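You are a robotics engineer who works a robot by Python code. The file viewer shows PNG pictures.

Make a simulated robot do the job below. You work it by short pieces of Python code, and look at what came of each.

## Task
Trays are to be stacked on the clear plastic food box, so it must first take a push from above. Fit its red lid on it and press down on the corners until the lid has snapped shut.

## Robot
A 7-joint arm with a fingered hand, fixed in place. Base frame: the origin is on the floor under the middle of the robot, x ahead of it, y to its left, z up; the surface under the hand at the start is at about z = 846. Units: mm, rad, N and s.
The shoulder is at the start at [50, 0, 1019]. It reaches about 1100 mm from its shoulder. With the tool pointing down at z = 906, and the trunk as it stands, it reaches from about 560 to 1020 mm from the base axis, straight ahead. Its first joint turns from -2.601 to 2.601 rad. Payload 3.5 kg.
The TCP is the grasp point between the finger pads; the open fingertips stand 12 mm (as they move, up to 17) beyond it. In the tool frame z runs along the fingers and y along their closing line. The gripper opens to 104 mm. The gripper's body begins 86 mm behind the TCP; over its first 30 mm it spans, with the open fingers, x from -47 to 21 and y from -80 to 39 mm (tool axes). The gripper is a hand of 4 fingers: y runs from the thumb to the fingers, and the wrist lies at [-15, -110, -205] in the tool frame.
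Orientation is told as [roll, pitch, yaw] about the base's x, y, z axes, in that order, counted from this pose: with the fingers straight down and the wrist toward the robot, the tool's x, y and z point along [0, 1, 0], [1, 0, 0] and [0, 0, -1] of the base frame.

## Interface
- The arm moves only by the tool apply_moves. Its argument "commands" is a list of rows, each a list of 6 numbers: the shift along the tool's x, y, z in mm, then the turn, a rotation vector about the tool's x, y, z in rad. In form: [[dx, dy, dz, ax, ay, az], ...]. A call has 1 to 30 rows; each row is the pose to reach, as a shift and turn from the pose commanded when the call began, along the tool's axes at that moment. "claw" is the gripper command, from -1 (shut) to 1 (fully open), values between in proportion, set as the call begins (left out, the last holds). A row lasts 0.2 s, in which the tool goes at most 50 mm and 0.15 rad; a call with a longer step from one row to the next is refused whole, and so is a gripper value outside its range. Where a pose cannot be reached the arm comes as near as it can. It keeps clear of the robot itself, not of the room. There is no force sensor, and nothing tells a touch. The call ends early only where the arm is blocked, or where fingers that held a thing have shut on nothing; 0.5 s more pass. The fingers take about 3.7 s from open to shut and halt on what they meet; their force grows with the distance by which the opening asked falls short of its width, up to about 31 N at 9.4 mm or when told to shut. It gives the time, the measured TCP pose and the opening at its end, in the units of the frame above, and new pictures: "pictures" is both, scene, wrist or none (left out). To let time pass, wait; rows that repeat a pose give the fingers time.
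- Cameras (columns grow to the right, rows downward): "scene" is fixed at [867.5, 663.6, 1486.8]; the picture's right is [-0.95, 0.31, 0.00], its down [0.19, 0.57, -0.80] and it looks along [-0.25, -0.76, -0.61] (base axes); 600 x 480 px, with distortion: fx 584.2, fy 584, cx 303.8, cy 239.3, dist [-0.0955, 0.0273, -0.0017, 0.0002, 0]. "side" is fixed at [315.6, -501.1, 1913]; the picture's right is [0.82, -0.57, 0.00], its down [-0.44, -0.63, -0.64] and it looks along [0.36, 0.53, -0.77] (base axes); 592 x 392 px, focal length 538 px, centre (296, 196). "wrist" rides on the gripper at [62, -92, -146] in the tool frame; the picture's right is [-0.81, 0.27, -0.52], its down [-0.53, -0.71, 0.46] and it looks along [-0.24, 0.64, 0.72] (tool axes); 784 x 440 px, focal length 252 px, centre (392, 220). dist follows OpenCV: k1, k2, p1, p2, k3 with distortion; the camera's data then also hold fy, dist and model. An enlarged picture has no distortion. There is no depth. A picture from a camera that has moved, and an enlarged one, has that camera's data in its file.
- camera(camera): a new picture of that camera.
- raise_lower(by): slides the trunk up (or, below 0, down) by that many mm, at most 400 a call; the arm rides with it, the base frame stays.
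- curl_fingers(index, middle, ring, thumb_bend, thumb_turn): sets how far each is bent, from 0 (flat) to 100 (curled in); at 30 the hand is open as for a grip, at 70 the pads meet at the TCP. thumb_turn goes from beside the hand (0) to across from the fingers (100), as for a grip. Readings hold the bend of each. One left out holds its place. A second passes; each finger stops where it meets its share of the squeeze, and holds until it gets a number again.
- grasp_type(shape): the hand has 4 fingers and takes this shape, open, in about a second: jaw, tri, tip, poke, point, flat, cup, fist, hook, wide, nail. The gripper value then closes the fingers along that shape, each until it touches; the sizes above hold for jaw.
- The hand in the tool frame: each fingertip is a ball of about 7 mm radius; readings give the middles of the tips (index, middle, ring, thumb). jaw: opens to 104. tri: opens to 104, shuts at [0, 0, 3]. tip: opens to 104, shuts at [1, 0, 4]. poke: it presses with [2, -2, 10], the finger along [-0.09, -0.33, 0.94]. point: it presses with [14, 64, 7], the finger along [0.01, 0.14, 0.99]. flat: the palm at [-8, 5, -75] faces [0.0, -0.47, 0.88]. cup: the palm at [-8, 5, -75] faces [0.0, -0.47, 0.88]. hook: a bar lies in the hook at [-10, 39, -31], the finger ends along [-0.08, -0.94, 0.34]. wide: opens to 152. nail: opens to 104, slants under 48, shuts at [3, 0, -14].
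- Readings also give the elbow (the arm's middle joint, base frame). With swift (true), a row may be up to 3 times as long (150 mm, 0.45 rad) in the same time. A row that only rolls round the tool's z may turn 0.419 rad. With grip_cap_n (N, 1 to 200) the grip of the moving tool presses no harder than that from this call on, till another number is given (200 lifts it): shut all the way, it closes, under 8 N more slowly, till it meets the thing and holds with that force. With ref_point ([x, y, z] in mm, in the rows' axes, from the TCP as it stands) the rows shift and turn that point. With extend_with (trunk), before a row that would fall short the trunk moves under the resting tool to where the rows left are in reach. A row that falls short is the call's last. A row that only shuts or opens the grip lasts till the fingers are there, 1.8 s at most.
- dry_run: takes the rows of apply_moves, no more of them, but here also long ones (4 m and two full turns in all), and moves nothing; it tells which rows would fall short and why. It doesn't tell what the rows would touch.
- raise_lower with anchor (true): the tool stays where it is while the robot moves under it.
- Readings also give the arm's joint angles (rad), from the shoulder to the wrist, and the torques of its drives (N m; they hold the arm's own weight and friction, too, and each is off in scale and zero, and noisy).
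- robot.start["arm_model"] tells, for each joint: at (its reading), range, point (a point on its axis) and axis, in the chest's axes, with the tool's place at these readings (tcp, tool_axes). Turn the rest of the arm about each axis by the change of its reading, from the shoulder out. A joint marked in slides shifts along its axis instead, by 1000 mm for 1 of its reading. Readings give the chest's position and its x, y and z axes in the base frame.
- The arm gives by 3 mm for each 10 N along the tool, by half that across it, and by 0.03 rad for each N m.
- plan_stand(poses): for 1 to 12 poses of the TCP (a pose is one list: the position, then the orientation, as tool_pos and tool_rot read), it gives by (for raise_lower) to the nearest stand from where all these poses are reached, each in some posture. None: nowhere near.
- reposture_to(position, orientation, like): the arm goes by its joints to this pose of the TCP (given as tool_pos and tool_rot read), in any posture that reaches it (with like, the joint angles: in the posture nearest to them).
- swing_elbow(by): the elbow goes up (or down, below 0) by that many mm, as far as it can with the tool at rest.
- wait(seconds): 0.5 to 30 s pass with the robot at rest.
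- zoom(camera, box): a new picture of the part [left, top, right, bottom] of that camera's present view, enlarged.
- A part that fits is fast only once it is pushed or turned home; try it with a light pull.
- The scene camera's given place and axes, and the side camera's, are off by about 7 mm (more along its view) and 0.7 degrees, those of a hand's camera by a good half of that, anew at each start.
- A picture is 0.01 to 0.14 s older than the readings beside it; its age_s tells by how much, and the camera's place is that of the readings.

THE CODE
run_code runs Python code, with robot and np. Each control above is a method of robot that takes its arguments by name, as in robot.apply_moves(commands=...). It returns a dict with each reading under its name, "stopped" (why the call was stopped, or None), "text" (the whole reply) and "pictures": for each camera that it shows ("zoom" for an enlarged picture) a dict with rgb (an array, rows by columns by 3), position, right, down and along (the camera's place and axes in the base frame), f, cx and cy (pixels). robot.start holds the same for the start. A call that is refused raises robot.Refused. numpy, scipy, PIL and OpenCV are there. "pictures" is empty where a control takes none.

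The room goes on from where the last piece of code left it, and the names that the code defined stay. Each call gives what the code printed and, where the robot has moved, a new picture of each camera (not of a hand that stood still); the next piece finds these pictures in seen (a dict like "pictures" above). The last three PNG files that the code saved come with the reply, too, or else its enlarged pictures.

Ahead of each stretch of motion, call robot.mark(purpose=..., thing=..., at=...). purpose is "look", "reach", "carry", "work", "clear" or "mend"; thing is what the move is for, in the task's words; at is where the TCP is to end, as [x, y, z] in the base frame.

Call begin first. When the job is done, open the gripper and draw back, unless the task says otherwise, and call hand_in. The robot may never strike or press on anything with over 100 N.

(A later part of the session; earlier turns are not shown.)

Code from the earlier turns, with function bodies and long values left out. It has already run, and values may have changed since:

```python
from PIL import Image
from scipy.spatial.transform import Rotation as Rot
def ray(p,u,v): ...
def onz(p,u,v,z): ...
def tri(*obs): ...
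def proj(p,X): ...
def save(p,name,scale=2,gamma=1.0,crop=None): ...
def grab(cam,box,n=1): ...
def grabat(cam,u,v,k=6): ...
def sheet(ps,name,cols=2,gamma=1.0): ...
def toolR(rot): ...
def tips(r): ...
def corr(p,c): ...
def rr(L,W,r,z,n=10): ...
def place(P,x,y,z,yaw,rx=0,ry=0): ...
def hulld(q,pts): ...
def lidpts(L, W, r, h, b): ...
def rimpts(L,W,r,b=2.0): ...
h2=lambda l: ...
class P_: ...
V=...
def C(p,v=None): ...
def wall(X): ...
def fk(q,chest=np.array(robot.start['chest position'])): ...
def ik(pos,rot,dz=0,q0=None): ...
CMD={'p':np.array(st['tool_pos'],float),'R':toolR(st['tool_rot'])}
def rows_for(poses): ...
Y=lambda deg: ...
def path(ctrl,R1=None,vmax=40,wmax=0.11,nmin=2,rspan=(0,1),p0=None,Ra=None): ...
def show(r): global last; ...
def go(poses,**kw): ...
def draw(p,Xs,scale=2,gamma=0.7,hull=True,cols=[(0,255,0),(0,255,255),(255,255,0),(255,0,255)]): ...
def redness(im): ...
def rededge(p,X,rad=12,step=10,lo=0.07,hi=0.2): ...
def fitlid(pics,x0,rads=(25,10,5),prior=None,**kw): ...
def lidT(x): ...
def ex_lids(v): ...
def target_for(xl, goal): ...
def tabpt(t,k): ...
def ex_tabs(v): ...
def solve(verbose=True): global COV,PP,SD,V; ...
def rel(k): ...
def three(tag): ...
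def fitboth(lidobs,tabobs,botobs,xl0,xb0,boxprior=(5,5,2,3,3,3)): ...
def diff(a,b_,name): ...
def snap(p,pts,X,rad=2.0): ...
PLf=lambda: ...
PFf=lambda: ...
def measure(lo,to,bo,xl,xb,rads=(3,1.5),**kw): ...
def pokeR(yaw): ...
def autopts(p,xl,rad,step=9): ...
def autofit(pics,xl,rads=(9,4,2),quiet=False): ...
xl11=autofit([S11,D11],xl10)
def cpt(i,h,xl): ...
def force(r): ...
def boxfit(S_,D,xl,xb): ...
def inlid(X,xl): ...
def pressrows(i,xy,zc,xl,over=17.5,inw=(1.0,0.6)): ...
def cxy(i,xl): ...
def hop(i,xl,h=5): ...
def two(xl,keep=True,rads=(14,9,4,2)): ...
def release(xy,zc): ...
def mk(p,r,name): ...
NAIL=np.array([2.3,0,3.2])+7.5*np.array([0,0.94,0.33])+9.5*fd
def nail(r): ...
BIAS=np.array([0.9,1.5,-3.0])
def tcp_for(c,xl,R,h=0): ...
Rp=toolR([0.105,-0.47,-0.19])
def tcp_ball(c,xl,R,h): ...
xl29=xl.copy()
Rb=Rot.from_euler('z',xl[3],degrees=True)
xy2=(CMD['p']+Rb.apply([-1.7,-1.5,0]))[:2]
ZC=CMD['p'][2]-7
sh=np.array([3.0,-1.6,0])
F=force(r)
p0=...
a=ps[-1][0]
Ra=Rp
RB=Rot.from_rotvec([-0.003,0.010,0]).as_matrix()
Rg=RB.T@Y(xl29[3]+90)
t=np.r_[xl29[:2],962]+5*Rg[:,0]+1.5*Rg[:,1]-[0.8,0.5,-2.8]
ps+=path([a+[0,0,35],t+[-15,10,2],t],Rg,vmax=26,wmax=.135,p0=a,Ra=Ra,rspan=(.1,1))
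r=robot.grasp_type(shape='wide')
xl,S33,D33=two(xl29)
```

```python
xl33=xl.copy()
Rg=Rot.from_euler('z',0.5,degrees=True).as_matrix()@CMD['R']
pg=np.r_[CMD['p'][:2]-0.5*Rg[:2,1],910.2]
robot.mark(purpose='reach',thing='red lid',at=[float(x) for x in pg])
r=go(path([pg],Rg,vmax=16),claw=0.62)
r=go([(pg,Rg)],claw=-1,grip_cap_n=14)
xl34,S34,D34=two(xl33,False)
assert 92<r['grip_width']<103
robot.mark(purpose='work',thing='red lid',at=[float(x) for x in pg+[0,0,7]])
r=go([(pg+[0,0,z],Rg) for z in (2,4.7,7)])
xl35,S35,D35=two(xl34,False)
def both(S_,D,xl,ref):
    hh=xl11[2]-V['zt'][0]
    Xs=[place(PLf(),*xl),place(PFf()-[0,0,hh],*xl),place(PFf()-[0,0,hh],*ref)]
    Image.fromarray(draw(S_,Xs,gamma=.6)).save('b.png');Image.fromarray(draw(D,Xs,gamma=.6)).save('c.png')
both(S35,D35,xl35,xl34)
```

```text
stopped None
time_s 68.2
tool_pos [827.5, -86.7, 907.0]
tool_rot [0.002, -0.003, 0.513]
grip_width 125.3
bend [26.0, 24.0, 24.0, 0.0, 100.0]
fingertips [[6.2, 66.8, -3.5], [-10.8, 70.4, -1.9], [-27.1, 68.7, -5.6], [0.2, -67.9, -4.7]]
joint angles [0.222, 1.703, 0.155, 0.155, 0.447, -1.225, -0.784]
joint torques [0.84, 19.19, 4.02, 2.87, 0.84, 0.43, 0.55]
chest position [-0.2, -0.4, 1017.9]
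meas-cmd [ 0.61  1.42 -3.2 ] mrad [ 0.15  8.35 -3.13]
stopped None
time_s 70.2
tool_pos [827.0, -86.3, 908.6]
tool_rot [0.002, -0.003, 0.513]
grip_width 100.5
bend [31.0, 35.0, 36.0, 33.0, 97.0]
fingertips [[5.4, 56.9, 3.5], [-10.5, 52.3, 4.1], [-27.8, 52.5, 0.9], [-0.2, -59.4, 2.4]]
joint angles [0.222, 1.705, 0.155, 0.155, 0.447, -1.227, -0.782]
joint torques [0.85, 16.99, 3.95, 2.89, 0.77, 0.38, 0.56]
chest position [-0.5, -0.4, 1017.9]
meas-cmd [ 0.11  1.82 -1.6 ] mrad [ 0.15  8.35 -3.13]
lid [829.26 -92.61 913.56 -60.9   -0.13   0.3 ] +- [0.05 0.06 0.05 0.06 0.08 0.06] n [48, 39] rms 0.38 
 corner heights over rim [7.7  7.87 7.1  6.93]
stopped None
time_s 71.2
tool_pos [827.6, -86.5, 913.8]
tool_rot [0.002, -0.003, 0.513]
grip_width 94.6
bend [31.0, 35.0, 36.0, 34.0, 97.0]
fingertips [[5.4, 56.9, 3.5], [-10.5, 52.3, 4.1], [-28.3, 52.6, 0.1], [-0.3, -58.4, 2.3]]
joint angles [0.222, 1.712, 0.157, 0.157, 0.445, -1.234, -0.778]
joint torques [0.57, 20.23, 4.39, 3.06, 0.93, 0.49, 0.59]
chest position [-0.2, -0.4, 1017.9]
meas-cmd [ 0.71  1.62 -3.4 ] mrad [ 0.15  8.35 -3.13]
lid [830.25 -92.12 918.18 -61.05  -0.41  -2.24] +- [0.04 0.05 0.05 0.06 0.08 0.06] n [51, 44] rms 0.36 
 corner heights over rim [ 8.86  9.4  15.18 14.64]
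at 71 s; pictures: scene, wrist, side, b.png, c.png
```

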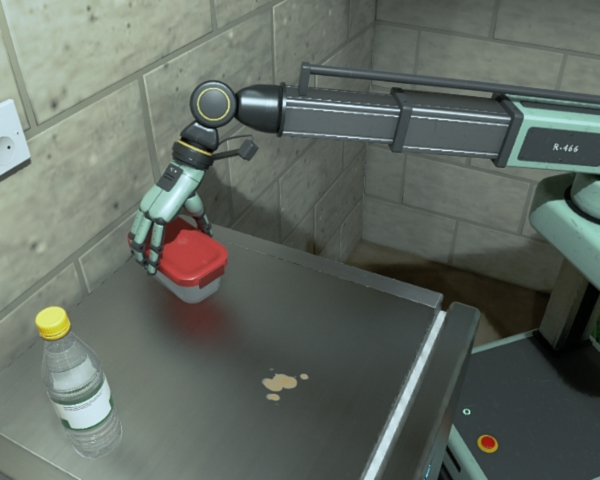

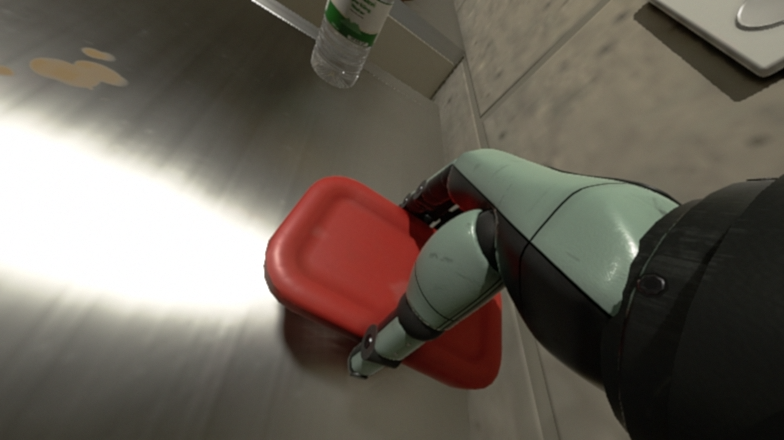

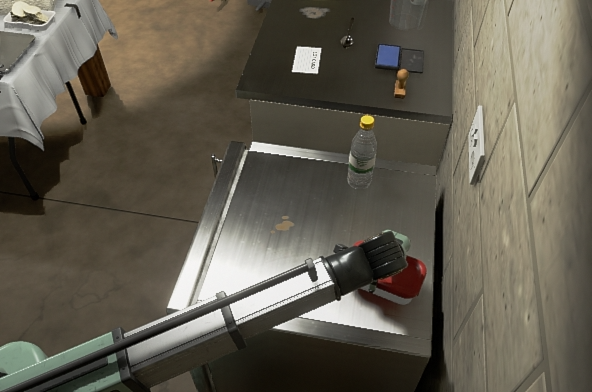

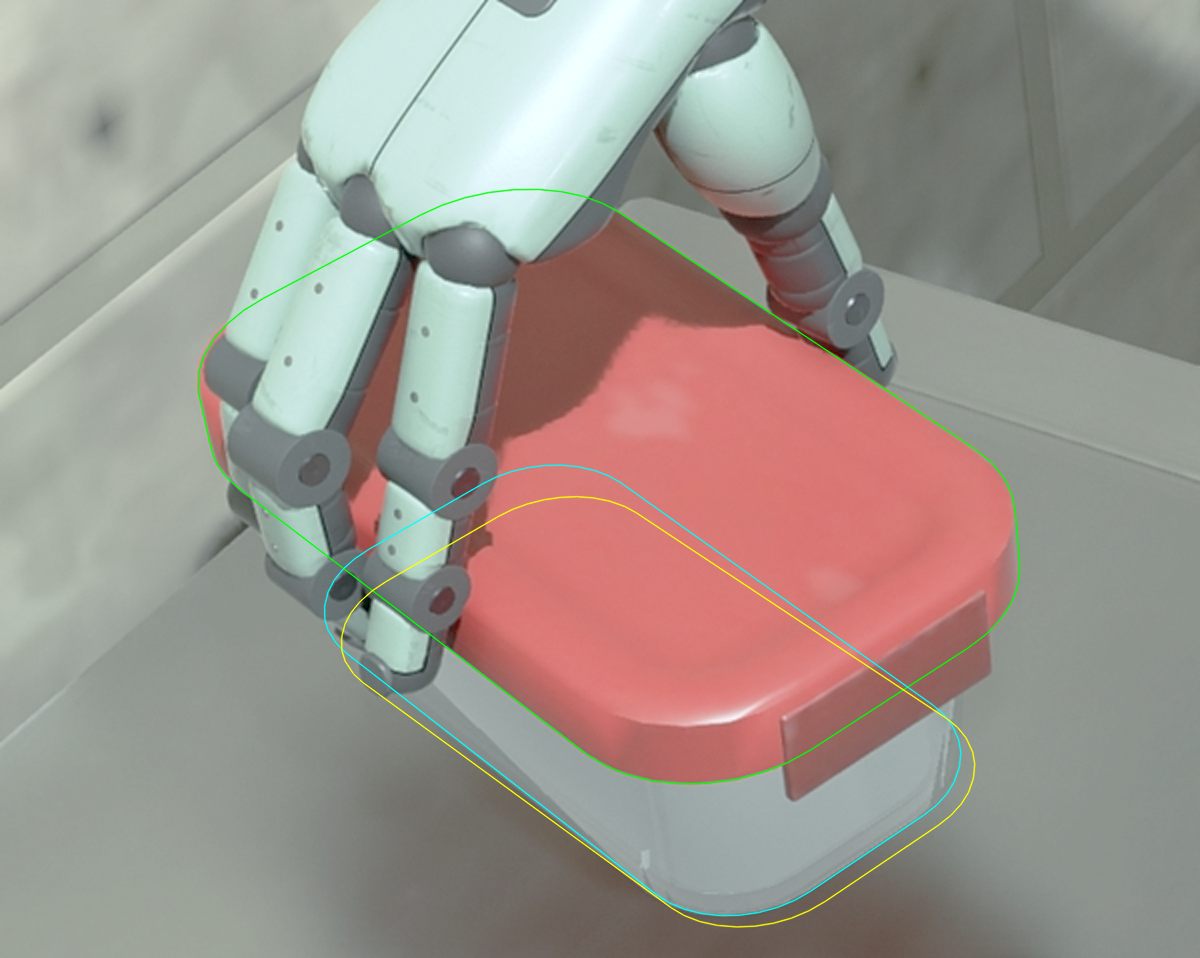

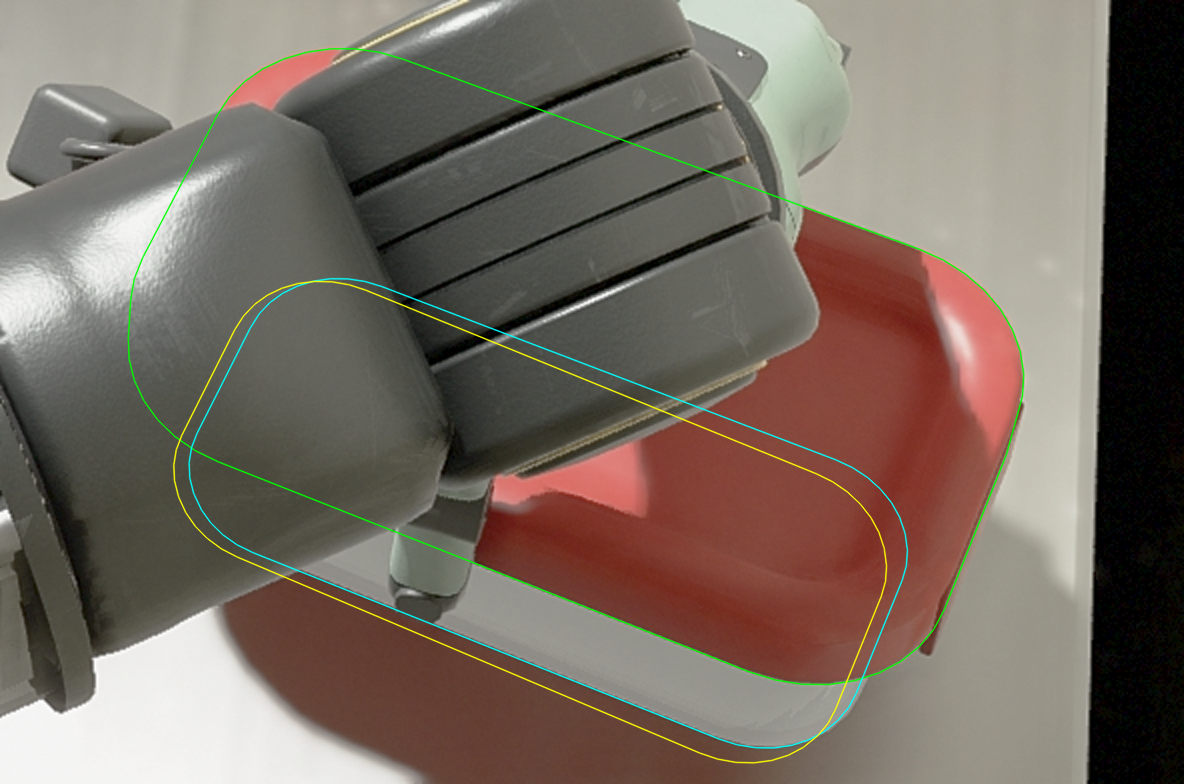

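```python
robot.mark(purpose='carry',thing='clear plastic food box',at=[float(x) for x in pg+[0,0,1]])
r=go([(pg+[0,0,z],Rg) for z in (4.7,2.4,0.8)])
end=np.array([715.,-20.,1040.])
robot.mark(purpose='clear',thing='red lid',at=[float(x) for x in end])
r=go([(pg+[0,0,0.8],Rg)],claw=1)
assert r['grip_width']>120
r=go(path([CMD['p']+[0,0,75],end+[45,-27,-25],end],Rg,vmax=36))
xlf,Sf,Df=two(xl33,False);both(Sf,Df,xlf,xlf)
print('moved from start',xlf[:2]-V['box'][:2],xlf[3]-V['box'][3])
```

```text
stopped None
time_s 72.1
tool_pos [828.1, -86.4, 910.0]
tool_rot [0.004, -0.003, 0.511]
grip_width 100.3
bend [31.0, 35.0, 36.0, 30.0, 98.0]
fingertips [[5.4, 56.9, 3.5], [-10.5, 52.3, 4.1], [-27.5, 52.1, 0.3], [-1.4, -58.5, 2.4]]
joint angles [0.222, 1.705, 0.157, 0.157, 0.447, -1.227, -0.782]
joint torques [0.02, 17.66, 2.83, 1.94, 0.64, 0.3, 0.56]
chest position [-0.3, -0.4, 1017.9]
meas-cmd [ 1.21  1.72 -1.  ] mrad [ 1.9   9.33 -5.12]
stopped None
time_s 73.8
tool_pos [828.9, -87.4, 909.1]
tool_rot [0.002, -0.003, 0.513]
grip_width 151.6
bend [14.0, 16.0, 13.0, 0.0, 100.0]
fingertips [[6.1, 82.8, -13.6], [-10.8, 82.3, -12.8], [-27.4, 82.7, -17.1], [-0.2, -83.2, -14.7]]
joint angles [0.222, 1.703, 0.157, 0.157, 0.447, -1.225, -0.784]
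joint torques [0.73, 18.83, 3.52, 2.63, 0.88, 0.43, 0.59]
chest position [-0.2, -0.4, 1017.9]
meas-cmd [ 2.01  0.72 -1.9 ] mrad [ 0.15  8.35 -3.13]
stopped None
time_s 75.9
tool_pos [716.7, -19.2, 1037.3]
tool_rot [0.0, -0.003, 0.513]
grip_width 151.6
bend [14.0, 16.0, 13.0, 0.0, 100.0]
fingertips [[6.1, 82.8, -13.6], [-10.8, 82.3, -12.8], [-28.7, 83.7, -16.0], [-0.2, -83.2, -14.7]]
joint angles [0.148, 1.937, 0.113, 0.113, 0.386, -1.41, -0.62]
joint torques [1.04, 15.93, 12.96, 8.69, 0.89, 0.49, 0.56]
chest position [-0.4, -0.3, 1017.9]
meas-cmd [ 1.7  0.8 -2.7] mrad [-1.59  7.37 -3.14]
lid [829.35 -94.33 913.6  -60.36  -0.05   0.06] +- [0.04 0.05 0.04 0.04 0.06 0.04] n [87, 77] rms 0.41 
 corner heights over rim [7.48 7.55 7.4  7.33]
moved from start [-12.17   8.62] -0.07606261732610164
at 76 s; pictures: scene, wrist, side, b.png, c.png
```

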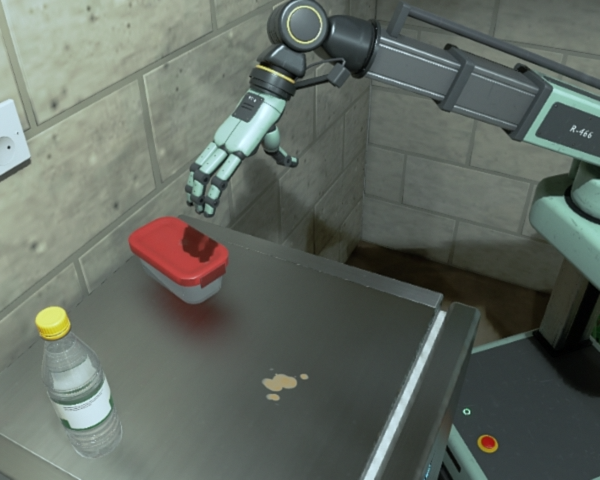

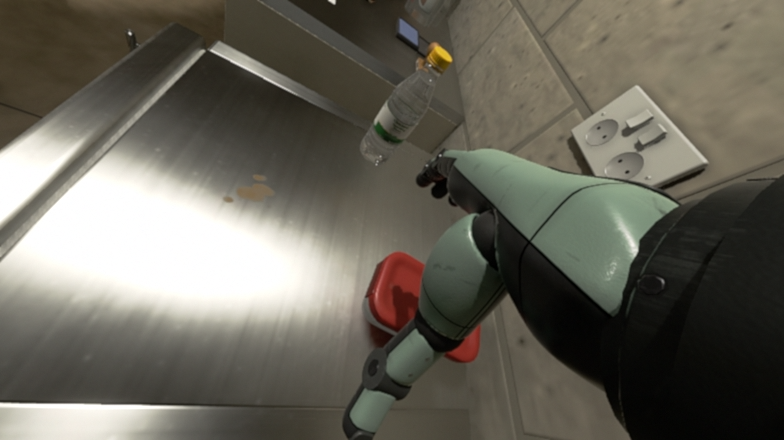

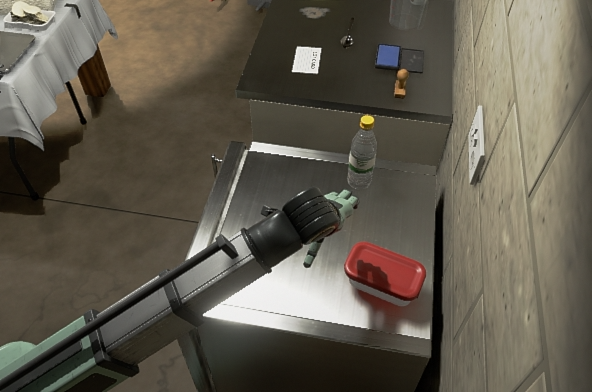

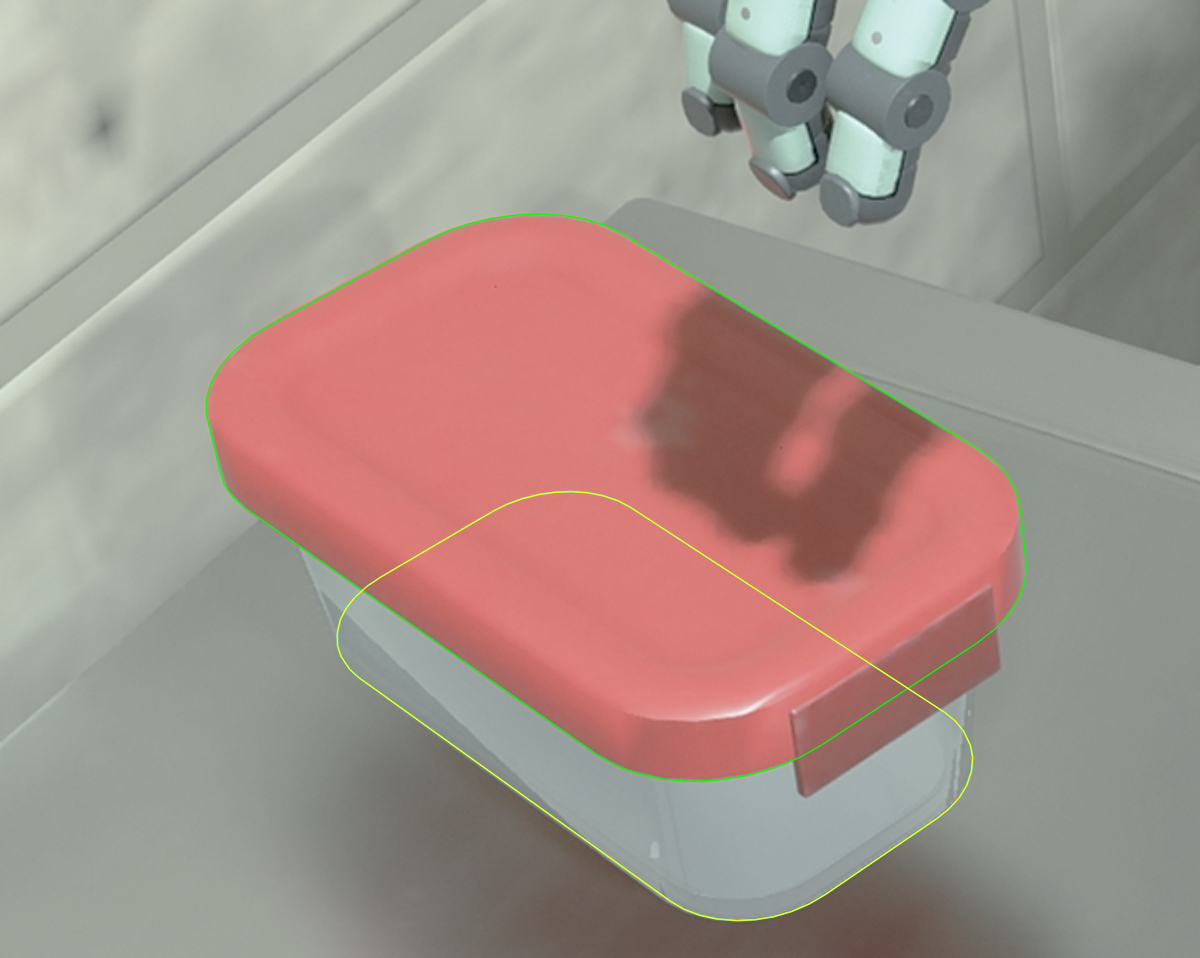

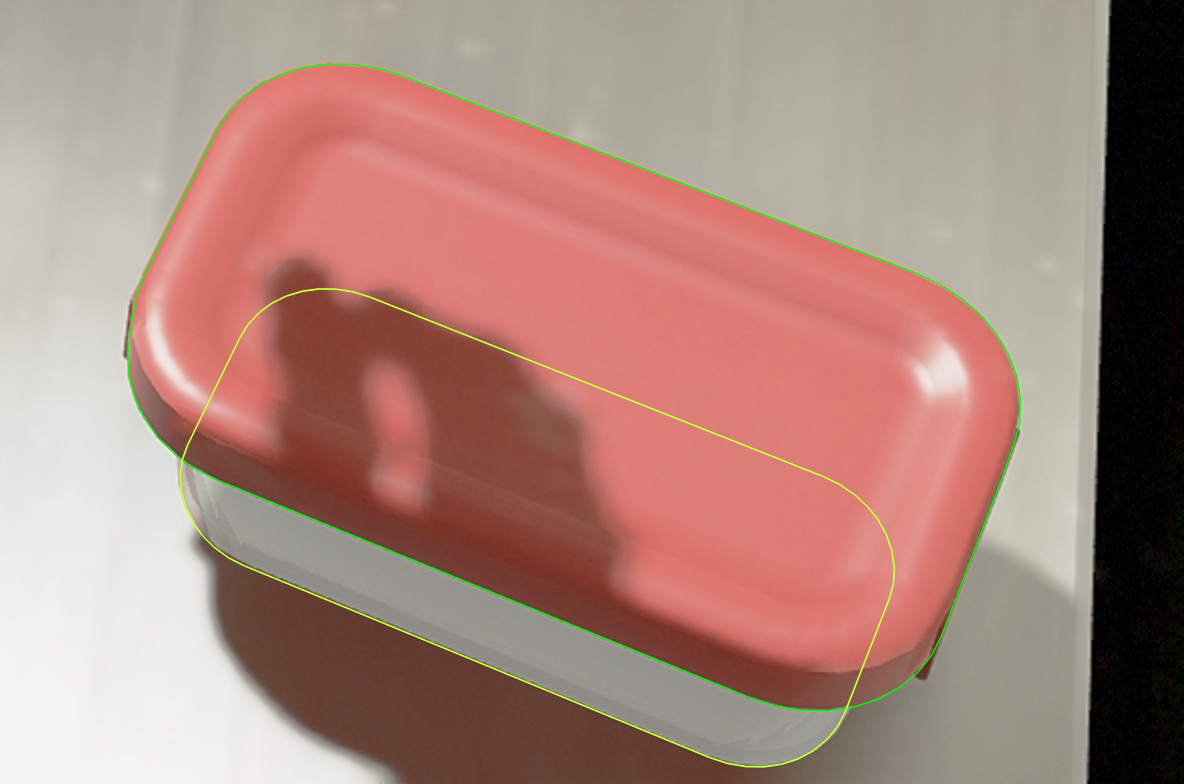

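Request:
hand_in()

```text
Handed in.
```

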